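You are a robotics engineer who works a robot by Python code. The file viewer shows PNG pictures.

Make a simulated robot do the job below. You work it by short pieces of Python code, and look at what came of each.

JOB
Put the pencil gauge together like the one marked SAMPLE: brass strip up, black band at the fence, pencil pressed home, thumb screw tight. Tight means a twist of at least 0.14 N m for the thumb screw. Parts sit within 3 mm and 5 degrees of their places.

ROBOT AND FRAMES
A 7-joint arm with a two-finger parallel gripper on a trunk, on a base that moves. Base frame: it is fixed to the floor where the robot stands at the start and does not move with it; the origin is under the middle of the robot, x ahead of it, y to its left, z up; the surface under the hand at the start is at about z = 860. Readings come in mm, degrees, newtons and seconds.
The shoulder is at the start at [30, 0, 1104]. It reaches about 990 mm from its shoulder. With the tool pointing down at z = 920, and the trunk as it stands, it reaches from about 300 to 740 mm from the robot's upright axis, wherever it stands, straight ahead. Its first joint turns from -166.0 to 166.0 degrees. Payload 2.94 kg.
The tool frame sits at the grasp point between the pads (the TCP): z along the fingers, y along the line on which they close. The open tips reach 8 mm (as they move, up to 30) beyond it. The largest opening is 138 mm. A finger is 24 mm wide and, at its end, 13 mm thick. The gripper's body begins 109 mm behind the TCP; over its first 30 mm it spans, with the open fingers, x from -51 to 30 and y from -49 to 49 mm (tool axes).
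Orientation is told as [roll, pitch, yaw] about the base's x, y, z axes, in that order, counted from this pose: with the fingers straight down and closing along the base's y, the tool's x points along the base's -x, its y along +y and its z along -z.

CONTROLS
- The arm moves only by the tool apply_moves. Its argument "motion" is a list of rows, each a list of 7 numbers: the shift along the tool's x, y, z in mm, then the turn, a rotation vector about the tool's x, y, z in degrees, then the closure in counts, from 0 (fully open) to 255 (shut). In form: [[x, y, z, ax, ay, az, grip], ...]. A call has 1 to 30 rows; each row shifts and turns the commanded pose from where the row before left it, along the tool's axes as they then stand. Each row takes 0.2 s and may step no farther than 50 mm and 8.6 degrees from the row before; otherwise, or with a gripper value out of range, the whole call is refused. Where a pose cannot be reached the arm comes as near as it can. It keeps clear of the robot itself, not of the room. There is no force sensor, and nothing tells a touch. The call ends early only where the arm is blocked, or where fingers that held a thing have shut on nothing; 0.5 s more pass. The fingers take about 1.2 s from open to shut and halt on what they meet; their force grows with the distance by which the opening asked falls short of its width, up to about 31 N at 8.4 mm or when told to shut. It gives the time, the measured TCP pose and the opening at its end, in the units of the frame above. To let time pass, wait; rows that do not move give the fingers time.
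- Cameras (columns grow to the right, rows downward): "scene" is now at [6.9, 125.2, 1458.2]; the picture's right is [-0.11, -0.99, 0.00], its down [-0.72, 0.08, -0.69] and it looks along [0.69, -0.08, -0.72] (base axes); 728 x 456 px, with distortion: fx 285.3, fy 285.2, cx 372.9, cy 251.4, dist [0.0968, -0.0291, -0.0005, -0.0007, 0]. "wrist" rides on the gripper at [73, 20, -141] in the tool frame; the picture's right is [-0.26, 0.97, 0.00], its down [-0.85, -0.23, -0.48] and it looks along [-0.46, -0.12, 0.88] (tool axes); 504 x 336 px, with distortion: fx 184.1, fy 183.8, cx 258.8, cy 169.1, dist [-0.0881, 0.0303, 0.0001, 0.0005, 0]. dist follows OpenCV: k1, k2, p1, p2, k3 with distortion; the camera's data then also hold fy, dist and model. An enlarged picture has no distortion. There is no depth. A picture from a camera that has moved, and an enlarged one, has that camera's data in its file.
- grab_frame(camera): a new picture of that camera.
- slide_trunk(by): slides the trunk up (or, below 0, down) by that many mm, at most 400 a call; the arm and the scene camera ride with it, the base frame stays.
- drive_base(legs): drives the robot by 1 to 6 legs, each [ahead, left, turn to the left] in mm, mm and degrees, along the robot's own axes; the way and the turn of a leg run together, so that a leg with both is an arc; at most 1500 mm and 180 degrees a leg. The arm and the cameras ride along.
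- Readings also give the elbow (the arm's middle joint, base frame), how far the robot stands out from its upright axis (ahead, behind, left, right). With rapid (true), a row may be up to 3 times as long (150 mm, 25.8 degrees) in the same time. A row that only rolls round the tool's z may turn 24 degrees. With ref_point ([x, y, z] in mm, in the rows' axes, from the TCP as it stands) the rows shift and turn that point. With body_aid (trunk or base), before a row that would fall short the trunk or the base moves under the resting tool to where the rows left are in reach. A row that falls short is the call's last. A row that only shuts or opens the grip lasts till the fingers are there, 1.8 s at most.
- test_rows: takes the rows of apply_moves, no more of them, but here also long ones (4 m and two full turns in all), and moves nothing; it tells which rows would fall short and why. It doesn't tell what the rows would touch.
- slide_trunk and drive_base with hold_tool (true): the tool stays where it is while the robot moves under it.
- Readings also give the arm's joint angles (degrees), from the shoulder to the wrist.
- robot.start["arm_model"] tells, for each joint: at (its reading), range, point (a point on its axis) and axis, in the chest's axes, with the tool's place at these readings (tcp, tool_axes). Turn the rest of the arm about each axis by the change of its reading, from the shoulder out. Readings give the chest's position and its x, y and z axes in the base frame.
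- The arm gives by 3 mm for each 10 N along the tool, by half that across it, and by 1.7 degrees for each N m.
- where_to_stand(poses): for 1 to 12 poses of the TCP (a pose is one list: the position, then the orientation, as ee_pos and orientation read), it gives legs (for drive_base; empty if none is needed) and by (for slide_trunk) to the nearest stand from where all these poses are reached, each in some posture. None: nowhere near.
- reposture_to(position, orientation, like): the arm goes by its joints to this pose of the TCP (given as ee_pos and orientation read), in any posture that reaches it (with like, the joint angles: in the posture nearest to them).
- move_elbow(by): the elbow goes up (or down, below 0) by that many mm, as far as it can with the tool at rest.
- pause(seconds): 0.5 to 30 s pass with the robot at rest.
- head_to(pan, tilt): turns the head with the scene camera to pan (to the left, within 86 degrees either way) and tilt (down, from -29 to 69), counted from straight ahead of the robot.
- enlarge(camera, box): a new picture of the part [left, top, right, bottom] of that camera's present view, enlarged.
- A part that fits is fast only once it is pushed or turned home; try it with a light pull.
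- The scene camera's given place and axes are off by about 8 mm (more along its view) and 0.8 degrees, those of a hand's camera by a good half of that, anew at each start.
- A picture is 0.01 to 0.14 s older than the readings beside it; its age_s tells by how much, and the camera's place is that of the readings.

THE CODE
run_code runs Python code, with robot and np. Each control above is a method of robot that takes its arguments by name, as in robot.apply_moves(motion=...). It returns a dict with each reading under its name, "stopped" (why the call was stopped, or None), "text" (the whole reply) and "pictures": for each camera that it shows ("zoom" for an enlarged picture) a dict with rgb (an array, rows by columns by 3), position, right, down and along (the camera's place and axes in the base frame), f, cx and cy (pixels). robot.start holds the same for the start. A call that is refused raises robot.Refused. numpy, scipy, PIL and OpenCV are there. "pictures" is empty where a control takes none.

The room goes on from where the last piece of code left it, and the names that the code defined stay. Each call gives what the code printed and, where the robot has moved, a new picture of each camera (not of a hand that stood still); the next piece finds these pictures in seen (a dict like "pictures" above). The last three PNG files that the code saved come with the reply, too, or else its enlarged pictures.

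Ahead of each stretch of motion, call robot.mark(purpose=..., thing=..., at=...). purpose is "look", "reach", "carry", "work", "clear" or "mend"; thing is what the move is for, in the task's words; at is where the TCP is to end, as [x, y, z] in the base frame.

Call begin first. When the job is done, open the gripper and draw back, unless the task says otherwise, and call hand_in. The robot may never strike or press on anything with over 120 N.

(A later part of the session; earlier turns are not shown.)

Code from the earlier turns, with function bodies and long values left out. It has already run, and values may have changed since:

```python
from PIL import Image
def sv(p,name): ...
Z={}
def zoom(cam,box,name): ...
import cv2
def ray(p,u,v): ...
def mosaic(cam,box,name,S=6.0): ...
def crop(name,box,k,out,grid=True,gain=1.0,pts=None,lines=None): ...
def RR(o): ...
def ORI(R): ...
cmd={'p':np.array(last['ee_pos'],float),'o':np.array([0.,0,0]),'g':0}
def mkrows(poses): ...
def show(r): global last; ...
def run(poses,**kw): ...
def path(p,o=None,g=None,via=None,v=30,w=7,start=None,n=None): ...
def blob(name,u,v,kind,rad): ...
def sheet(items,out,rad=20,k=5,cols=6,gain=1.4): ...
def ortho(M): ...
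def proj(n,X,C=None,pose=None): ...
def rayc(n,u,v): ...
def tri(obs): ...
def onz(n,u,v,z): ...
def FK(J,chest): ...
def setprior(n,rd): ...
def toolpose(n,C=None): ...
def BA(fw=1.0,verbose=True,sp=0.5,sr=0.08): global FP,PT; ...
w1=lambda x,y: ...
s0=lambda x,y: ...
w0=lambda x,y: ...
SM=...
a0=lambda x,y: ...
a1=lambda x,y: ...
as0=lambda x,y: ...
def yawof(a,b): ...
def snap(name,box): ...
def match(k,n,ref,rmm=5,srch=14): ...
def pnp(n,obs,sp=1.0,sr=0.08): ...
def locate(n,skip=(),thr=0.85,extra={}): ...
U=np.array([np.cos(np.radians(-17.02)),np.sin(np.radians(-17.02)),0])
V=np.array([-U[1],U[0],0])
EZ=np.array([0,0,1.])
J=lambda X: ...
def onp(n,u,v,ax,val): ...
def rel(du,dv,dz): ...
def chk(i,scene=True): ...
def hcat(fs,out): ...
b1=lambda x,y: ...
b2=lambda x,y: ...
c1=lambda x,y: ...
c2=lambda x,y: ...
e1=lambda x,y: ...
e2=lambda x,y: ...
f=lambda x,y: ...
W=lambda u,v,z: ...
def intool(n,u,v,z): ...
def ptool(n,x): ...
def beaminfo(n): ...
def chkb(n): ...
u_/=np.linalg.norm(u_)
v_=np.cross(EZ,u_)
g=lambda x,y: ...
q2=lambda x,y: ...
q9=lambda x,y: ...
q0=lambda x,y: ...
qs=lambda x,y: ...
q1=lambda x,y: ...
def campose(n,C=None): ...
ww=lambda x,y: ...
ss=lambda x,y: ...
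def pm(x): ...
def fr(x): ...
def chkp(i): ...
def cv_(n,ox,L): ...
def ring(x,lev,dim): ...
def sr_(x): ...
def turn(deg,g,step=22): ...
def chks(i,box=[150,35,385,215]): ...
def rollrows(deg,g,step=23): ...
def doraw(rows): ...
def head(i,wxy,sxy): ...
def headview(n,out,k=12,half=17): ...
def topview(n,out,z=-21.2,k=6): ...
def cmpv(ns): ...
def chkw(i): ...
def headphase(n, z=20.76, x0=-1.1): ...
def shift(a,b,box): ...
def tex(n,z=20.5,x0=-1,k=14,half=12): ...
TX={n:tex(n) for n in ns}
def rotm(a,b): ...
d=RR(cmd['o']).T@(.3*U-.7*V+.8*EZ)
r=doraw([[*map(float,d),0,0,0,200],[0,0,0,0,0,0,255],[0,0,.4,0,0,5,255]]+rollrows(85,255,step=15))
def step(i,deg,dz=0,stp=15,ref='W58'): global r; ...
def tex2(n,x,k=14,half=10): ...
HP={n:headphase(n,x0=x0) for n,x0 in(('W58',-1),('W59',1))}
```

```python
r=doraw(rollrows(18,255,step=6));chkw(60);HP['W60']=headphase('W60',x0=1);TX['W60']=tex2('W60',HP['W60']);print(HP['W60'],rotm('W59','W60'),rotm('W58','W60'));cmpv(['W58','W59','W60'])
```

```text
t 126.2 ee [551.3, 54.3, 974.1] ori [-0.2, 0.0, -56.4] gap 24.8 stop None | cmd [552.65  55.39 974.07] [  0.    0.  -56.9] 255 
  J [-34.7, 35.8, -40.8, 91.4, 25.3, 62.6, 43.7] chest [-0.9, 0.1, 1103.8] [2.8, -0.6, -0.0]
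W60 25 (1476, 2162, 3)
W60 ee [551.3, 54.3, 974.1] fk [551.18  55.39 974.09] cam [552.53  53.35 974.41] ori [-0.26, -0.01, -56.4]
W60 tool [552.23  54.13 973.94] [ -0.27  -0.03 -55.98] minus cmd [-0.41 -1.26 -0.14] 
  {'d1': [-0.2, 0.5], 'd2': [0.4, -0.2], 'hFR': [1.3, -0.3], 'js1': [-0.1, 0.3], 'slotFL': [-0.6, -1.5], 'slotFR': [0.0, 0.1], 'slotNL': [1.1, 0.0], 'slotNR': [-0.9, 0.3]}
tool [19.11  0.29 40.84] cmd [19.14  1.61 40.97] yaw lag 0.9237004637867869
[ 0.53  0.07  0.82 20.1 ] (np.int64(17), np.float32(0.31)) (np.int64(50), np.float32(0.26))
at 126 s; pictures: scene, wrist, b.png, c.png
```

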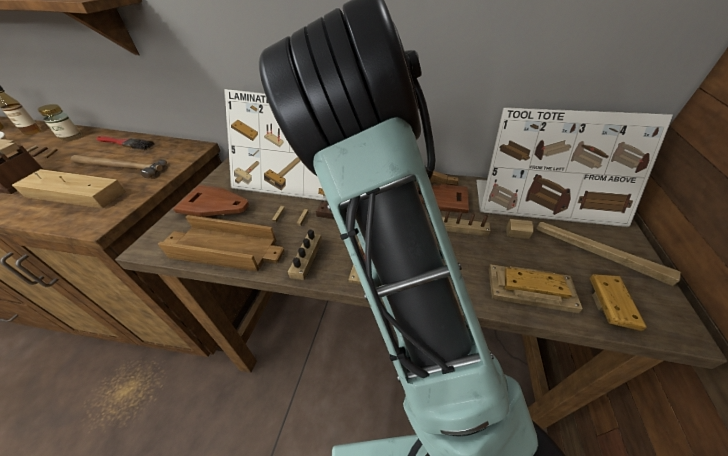

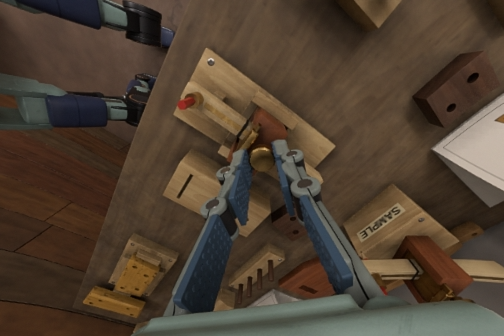

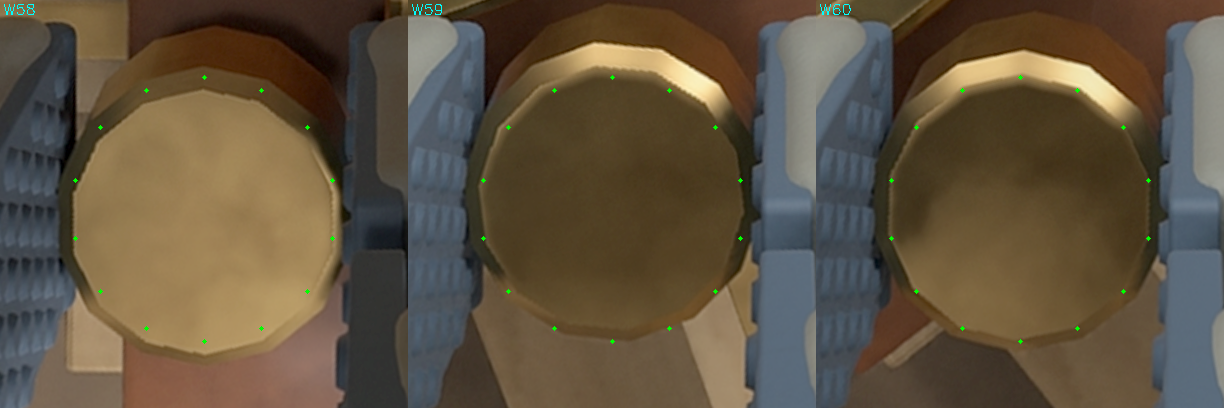

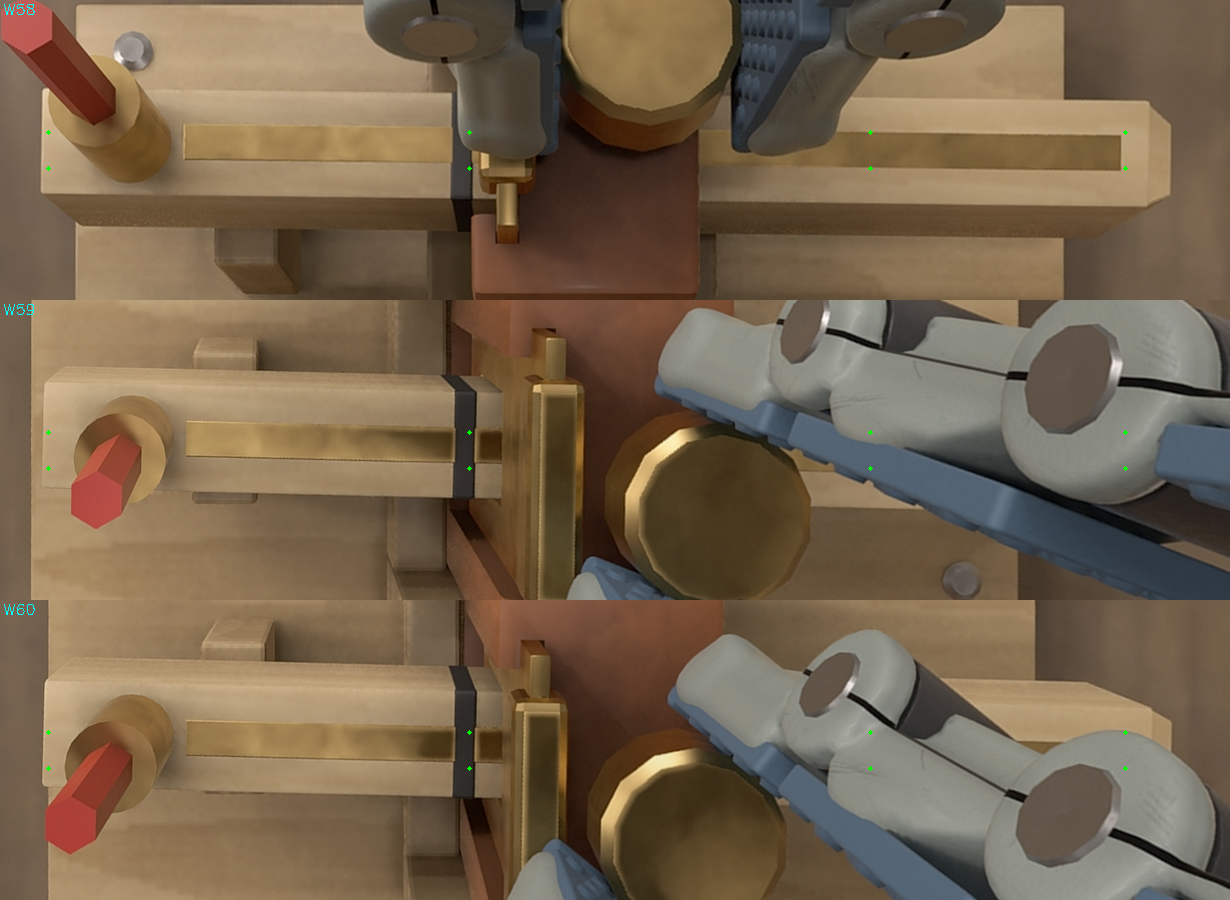

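```python
robot.mark(purpose='clear',thing='thumb screw',at=[500,-20,1100])
r=doraw([[0,0,0,0,0,0,170]]);chkw(61);HP['W61']=headphase('W61',x0=.5);print(HP['W61']);cmpv(['W59','W60','W61'])
```

```text
t 127.1 ee [551.5, 54.7, 974.2] ori [0.2, -0.3, -57.0] gap 45.4 stop None | cmd [552.65  55.39 974.07] [  0.    0.  -56.9] 170 
  J [-35.0, 35.5, -40.9, 91.9, 25.4, 61.9, 44.2] chest [-0.8, 0.1, 1103.8] [2.8, -0.6, -0.0]
W61 25 (1476, 2162, 3)
W61 ee [551.5, 54.7, 974.2] fk [551.55  56.3  974.18] cam [551.58  54.06 974.9 ] ori [0.18, -0.28, -56.97]
W61 tool [552.2   55.24 973.94] [  0.15  -0.32 -56.93] minus cmd [-0.44 -0.15 -0.14] 
  {'d1': [-0.4, 0.7], 'd2': [0.1, 0.1], 'hFR': [1.1, -0.1], 'jFR': [-0.6, -0.3], 'js1': [0.1, 0.3], 'js2': [0.9, -0.7], 'slotFL': [-0.6, -1.2], 'slotFR': [-0.1, 0.1], 'slotNL': [1.1, 0.3], 'slotNR': [-0.8, 0.2]}
tool [18.76  1.35 40.84] cmd [19.14  1.61 40.97] yaw lag -0.03310155803598036
[-0.65 -1.12  0.11 20.67]
at 127 s; pictures: scene, wrist, b.png, c.png
```

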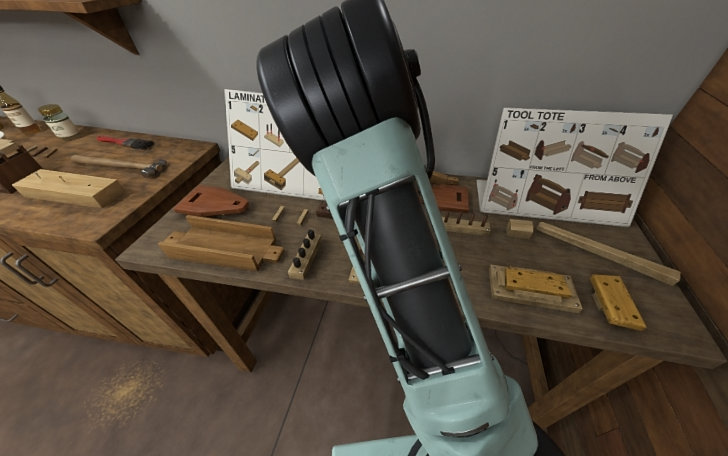

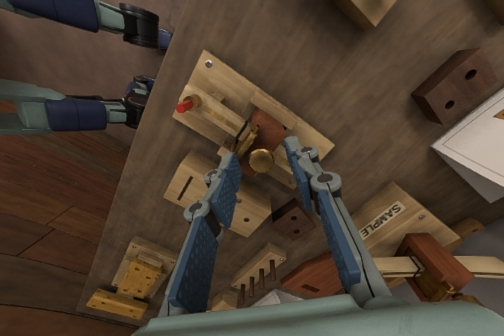

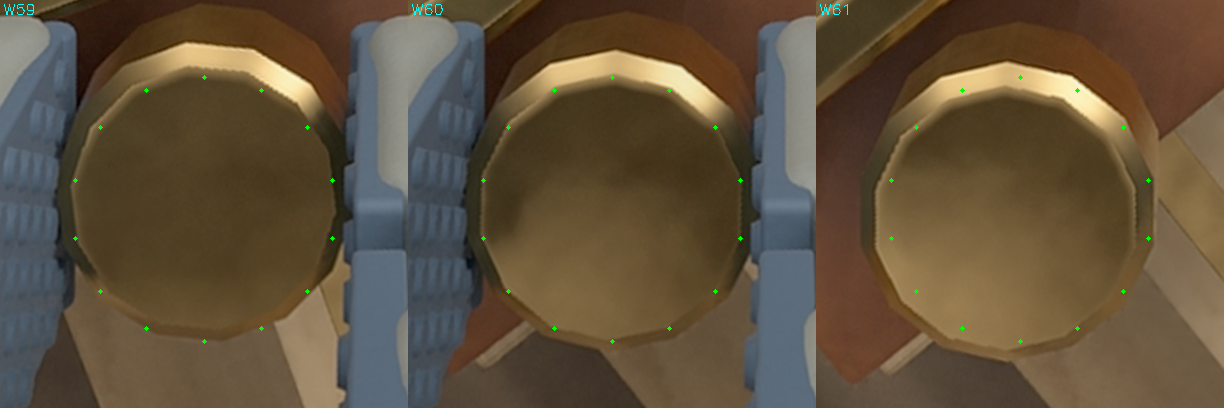

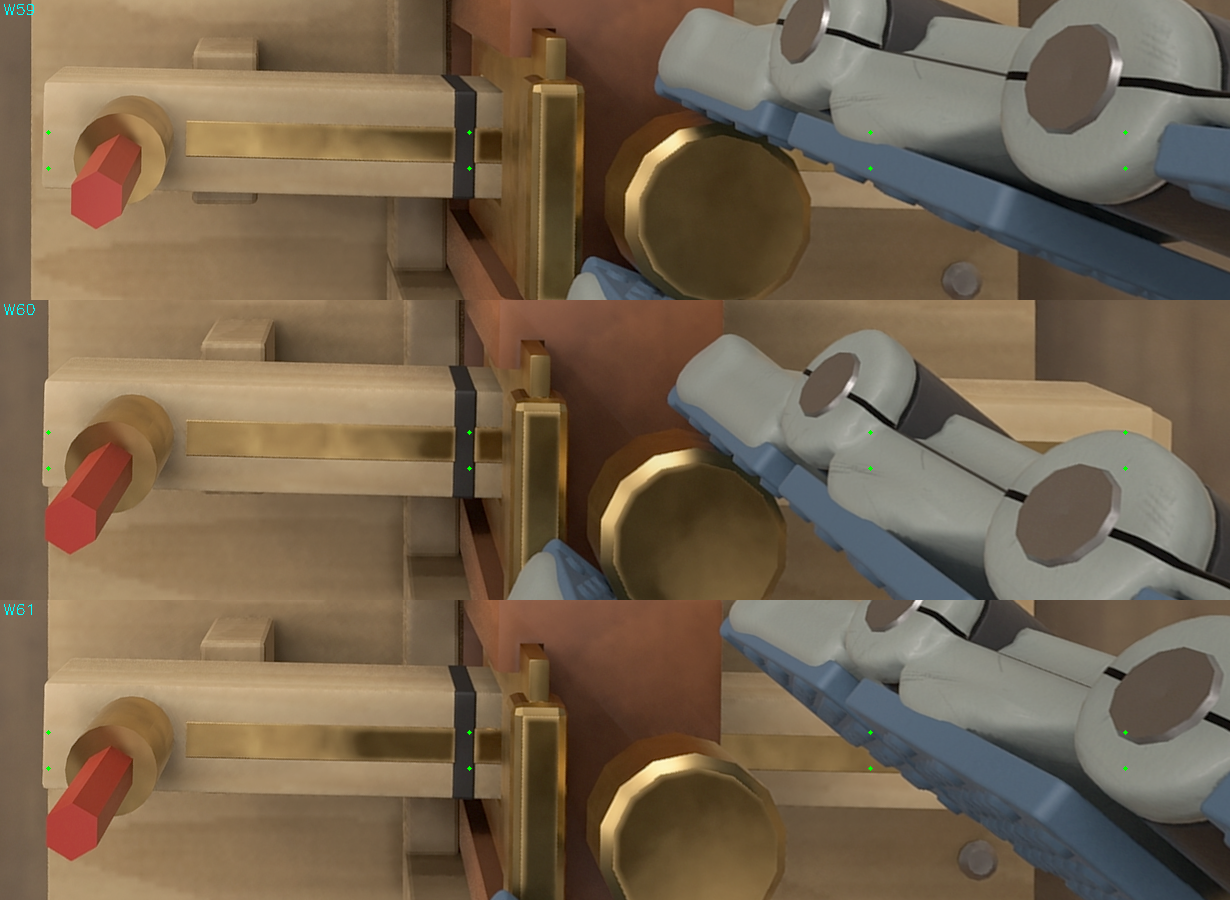

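```python
robot.mark(purpose='clear',thing='pencil gauge',at=[505,-10,1085])
p0=cmd['p'].copy();o=cmd['o']
ps=[(p0+[0,0,5],o,170),(p0+[0,0,17],o,165),(p0+[0,0,33],o,150)]
ps+=path([505,-10,1085],[0,0,0],0,via=[p0+[0,0,95]],v=22,w=8,start=ps[-1])
r=run(ps)
snap('W62',[200,50,420,230]);locate('W62',thr=.78)
mosaic('scene',[285,145,480,295],'S62');sv(Z['S62'],'a.png')
c=proj('W62',W(10,0,-15));l,t=int(c[0]-280),int(c[1]-400);crop('W62',[l,t,l+560,t+760],1.6,'b.png',gain=1.3);print(l,t)
crop('S62',[420,470,640,790],4,'c.png',gain=1.3)
```

```text
t 130.2 ee [504.7, -11.1, 1084.0] ori [0.0, -0.2, -0.1] gap 138.1 stop None | cmd [ 505.  -10. 1085.] [0. 0. 0.] 0.0 
  J [-26.3, 18.7, -34.9, 93.2, 11.2, 71.4, -10.6] chest [-0.1, 0.2, 1103.2] [2.8, -0.6, -0.0]
W62 12 (1154, 1418, 3)
W62 ee [504.7, -11.1, 1084.0] fk [ 504.93  -11.61 1084.63] cam [ 505.83  -13.44 1086.56] ori [-0.03, -0.19, -0.13]
W62 tool [ 504.97  -12.4  1085.24] [ 0.02 -0.32 -0.1 ] minus cmd [-0.03 -2.4   0.24] 
  {'d1': [0.0, -0.2], 'd2': [-0.1, 0.1], 'e2': [0.2, 0.5], 'hFL': [0.7, -0.4], 'hFR': [0.1, -0.9], 'hs1': [0.4, -0.1], 'hs2': [0.0, 0.1], 'jFR': [0.4, -0.4], 'js1': [-0.4, 0.3], 'js2': [0.1, -0.0], 'ks': [0.1, 0.2], 'ps': [-0.2, 0.4], 'slotFL': [-0.4, 1.1], 'slotFR': [0.0, 0.9], 'slotNL': [-0.2, -0.6], 'slotNR': [-0.7, -0.8]}
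S62 6 (890, 1167, 3)
392 137
at 130 s; pictures: scene, wrist, a.png, b.png, c.png
```

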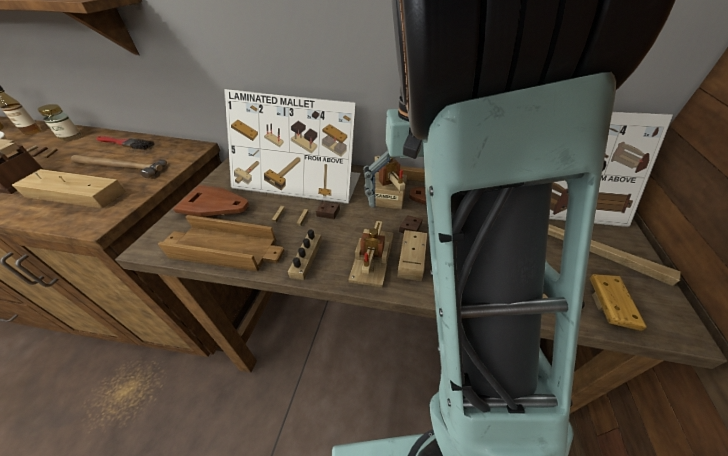

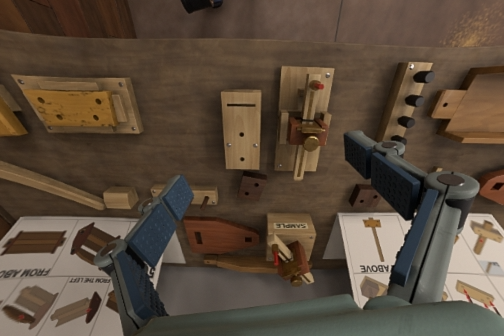

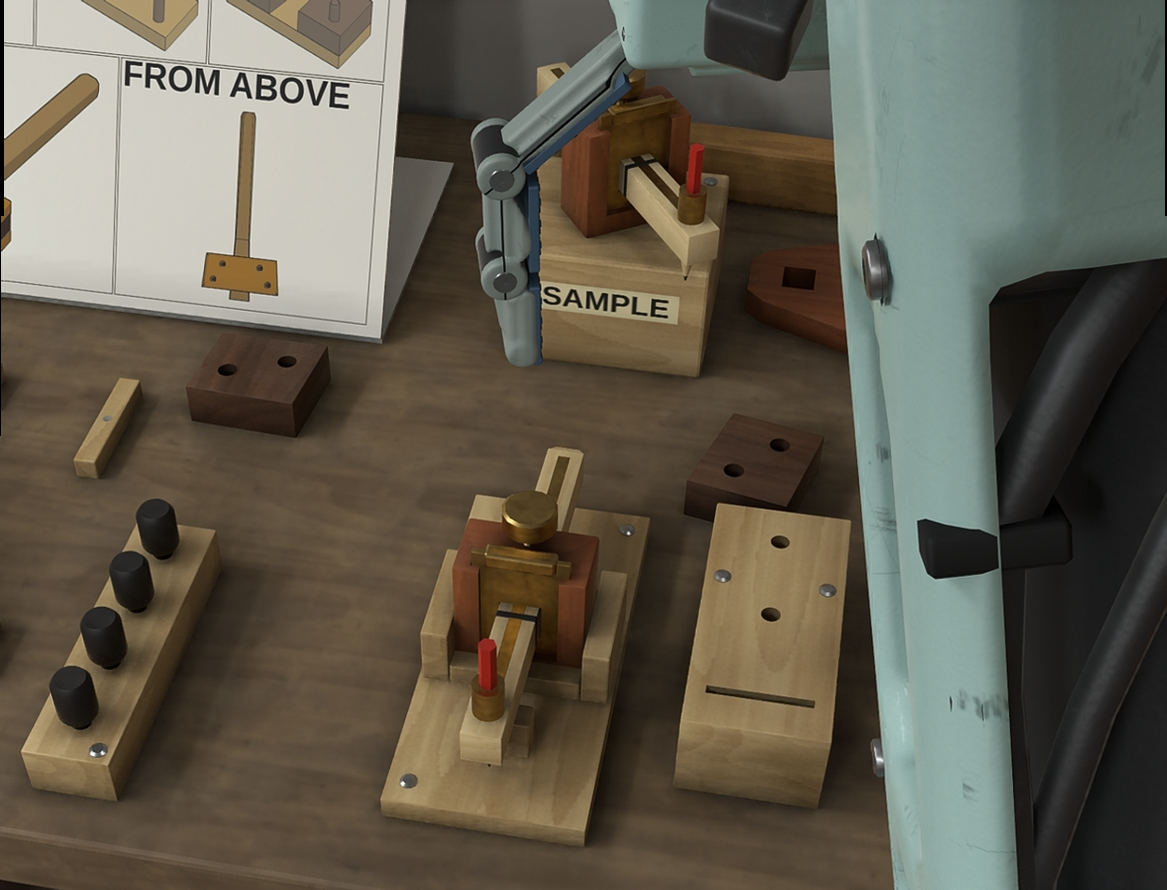

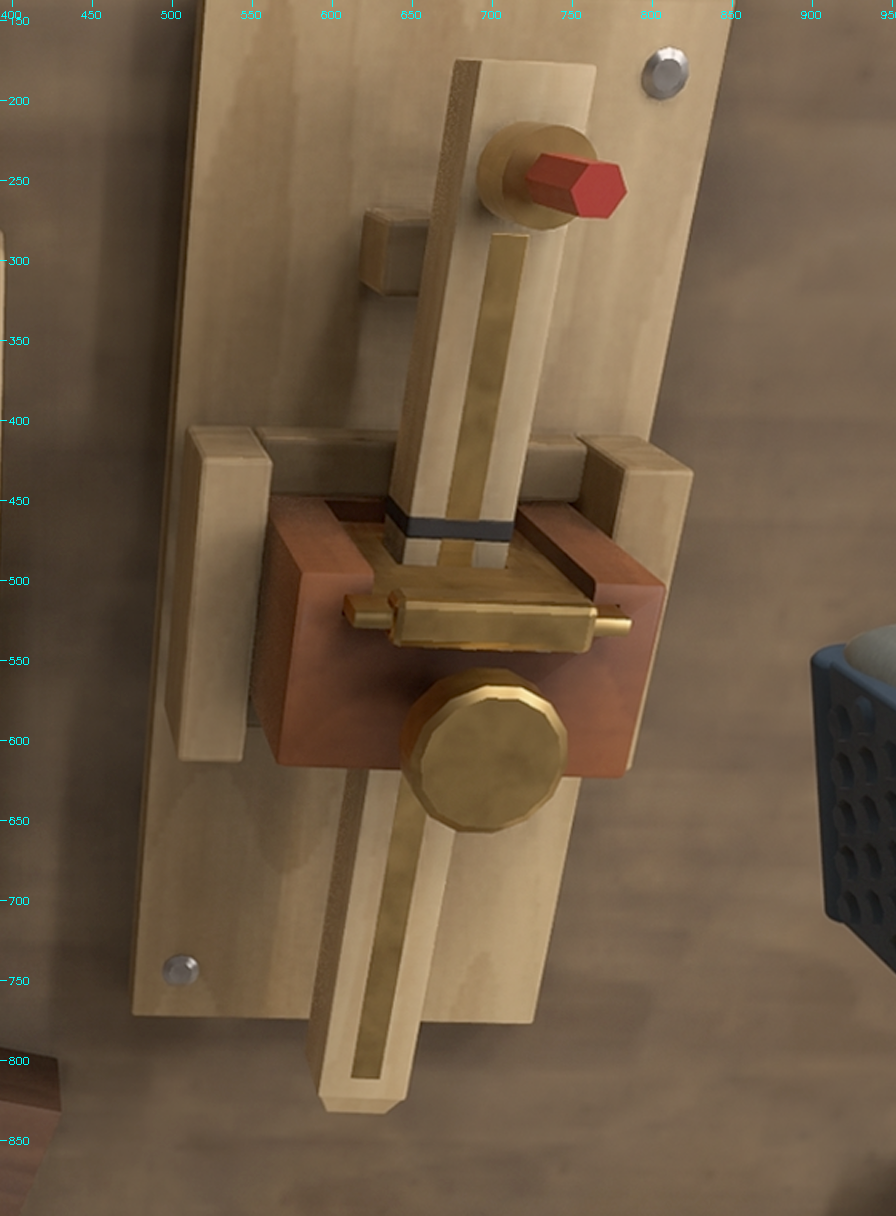

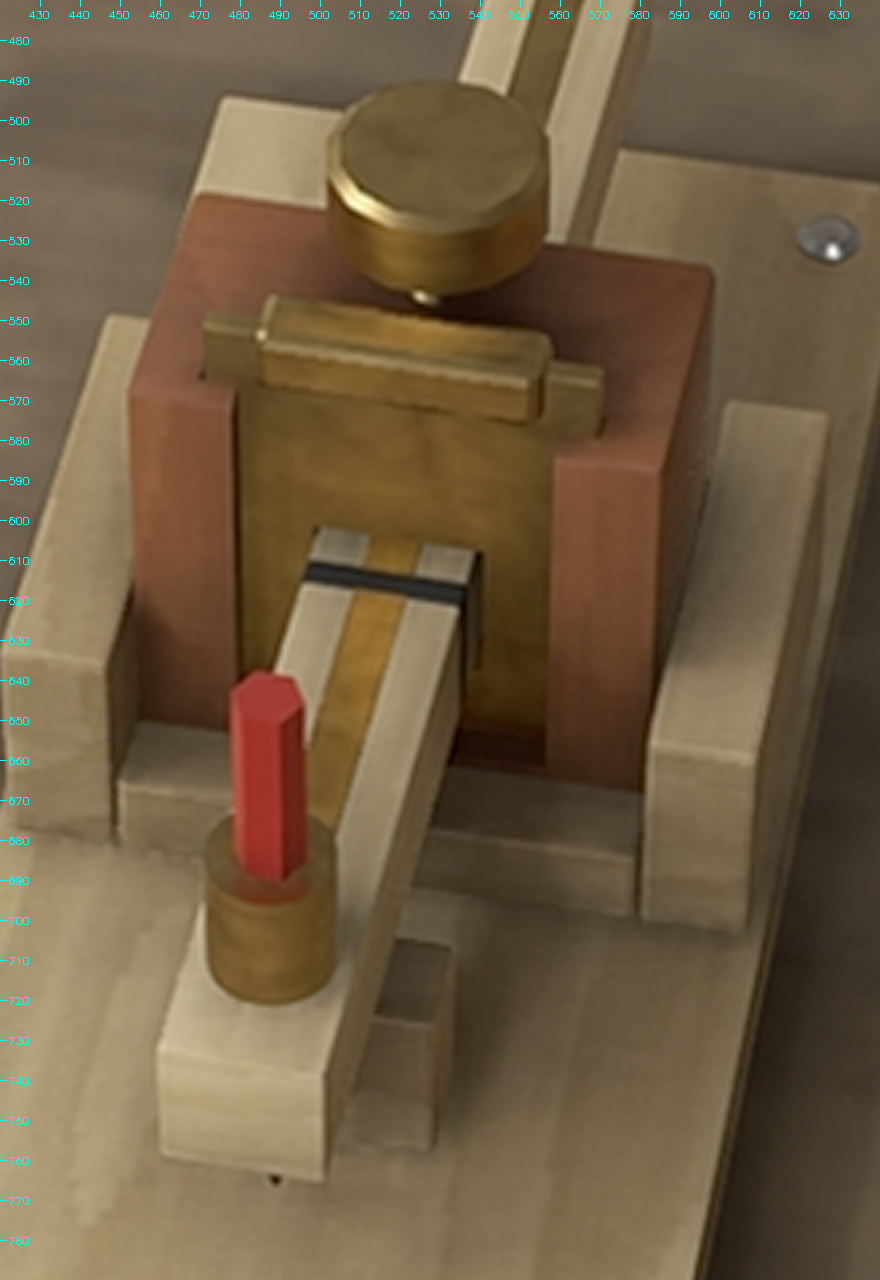

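```python
fw=lambda x,y:('W62',392+x/1.6,137+y/1.6);fs=lambda x,y:('S62',420+x/4,470+y/4)
FM={'topNL':[fw(667,586),fs(130,388)],'topNR':[fw(304,572),fs(664,470)],'topFL':[fw(628,778),fs(198,192)],'topFR':[fw(277,765),fs(714,265)],'screwtop':[fw(490,762),fs(441,147)],'pentop':[fw(598,190),fs(268,697)],'band':[fw(461,529),fs(385,583)],'endTL':[fw(597,66),fs(158,1045)],'endTR':[fw(481,60),fs(326,1072)],'plateTL':[fw(631,626),fs(204,318)],'plateTR':[fw(354,617),fs(604,374)]}
FX={k:tri(x)[0] for k,x in FM.items()}
u2=FX['screwtop']-FX['pentop'];u2[2]=0;u2/=np.linalg.norm(u2);O2=FX['screwtop'].copy();O2[2]=np.mean([FX[k][2] for k in('topNL','topNR','topFL','topFR')])
SX={k:tri(x)[0] for k,x in SM.items()};SX['band']=SX['bandTL'];O=SX['screwtop'].copy();O[2]=np.mean([SX[k][2] for k in('topNL','topNR','topFL','topFR')])
for k in FX: print(k,(np.array([u2,np.cross(EZ,u2),EZ])@(FX[k]-O2)).round(1),'sample',(np.array([u_,v_,EZ])@(SX[k]-O)).round(1))
```

```text
topNL [-23.7  29.4   0.3] sample [-22.8  29.4  -0.6]
topNR [-23.  -29.6   0.2] sample [-23.6 -29.5  -0.1]
topFL [ 9.3 30.2 -0.2] sample [ 8.1 30.2  0.5]
topFR [ 10.2 -29.2  -0.3] sample [  8.8 -29.3   0.2]
screwtop [ 0.   0.  20.8] sample [ 0.   0.  20.5]
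pentop [-81.8  -0.   18.6] sample [-82.1   0.2  19.6]
band [-26.1   0.4 -21.3] sample [-26.5   9.  -20.8]
endTL [-96.4   8.7 -21.3] sample [-96.4   8.8 -21.3]
endTR [-96.4  -9.1 -21. ] sample [-96.6  -8.7 -20.9]
plateTL [-19.1  22.1   8.2] sample [-18.1  21.9   8.2]
plateTR [-18.5 -22.1   8.7] sample [-20.3 -21.    9.4]
at 130 s; pictures: none, as the robot has not moved
```

Request:
hand_in()

```text
Handed in.
```

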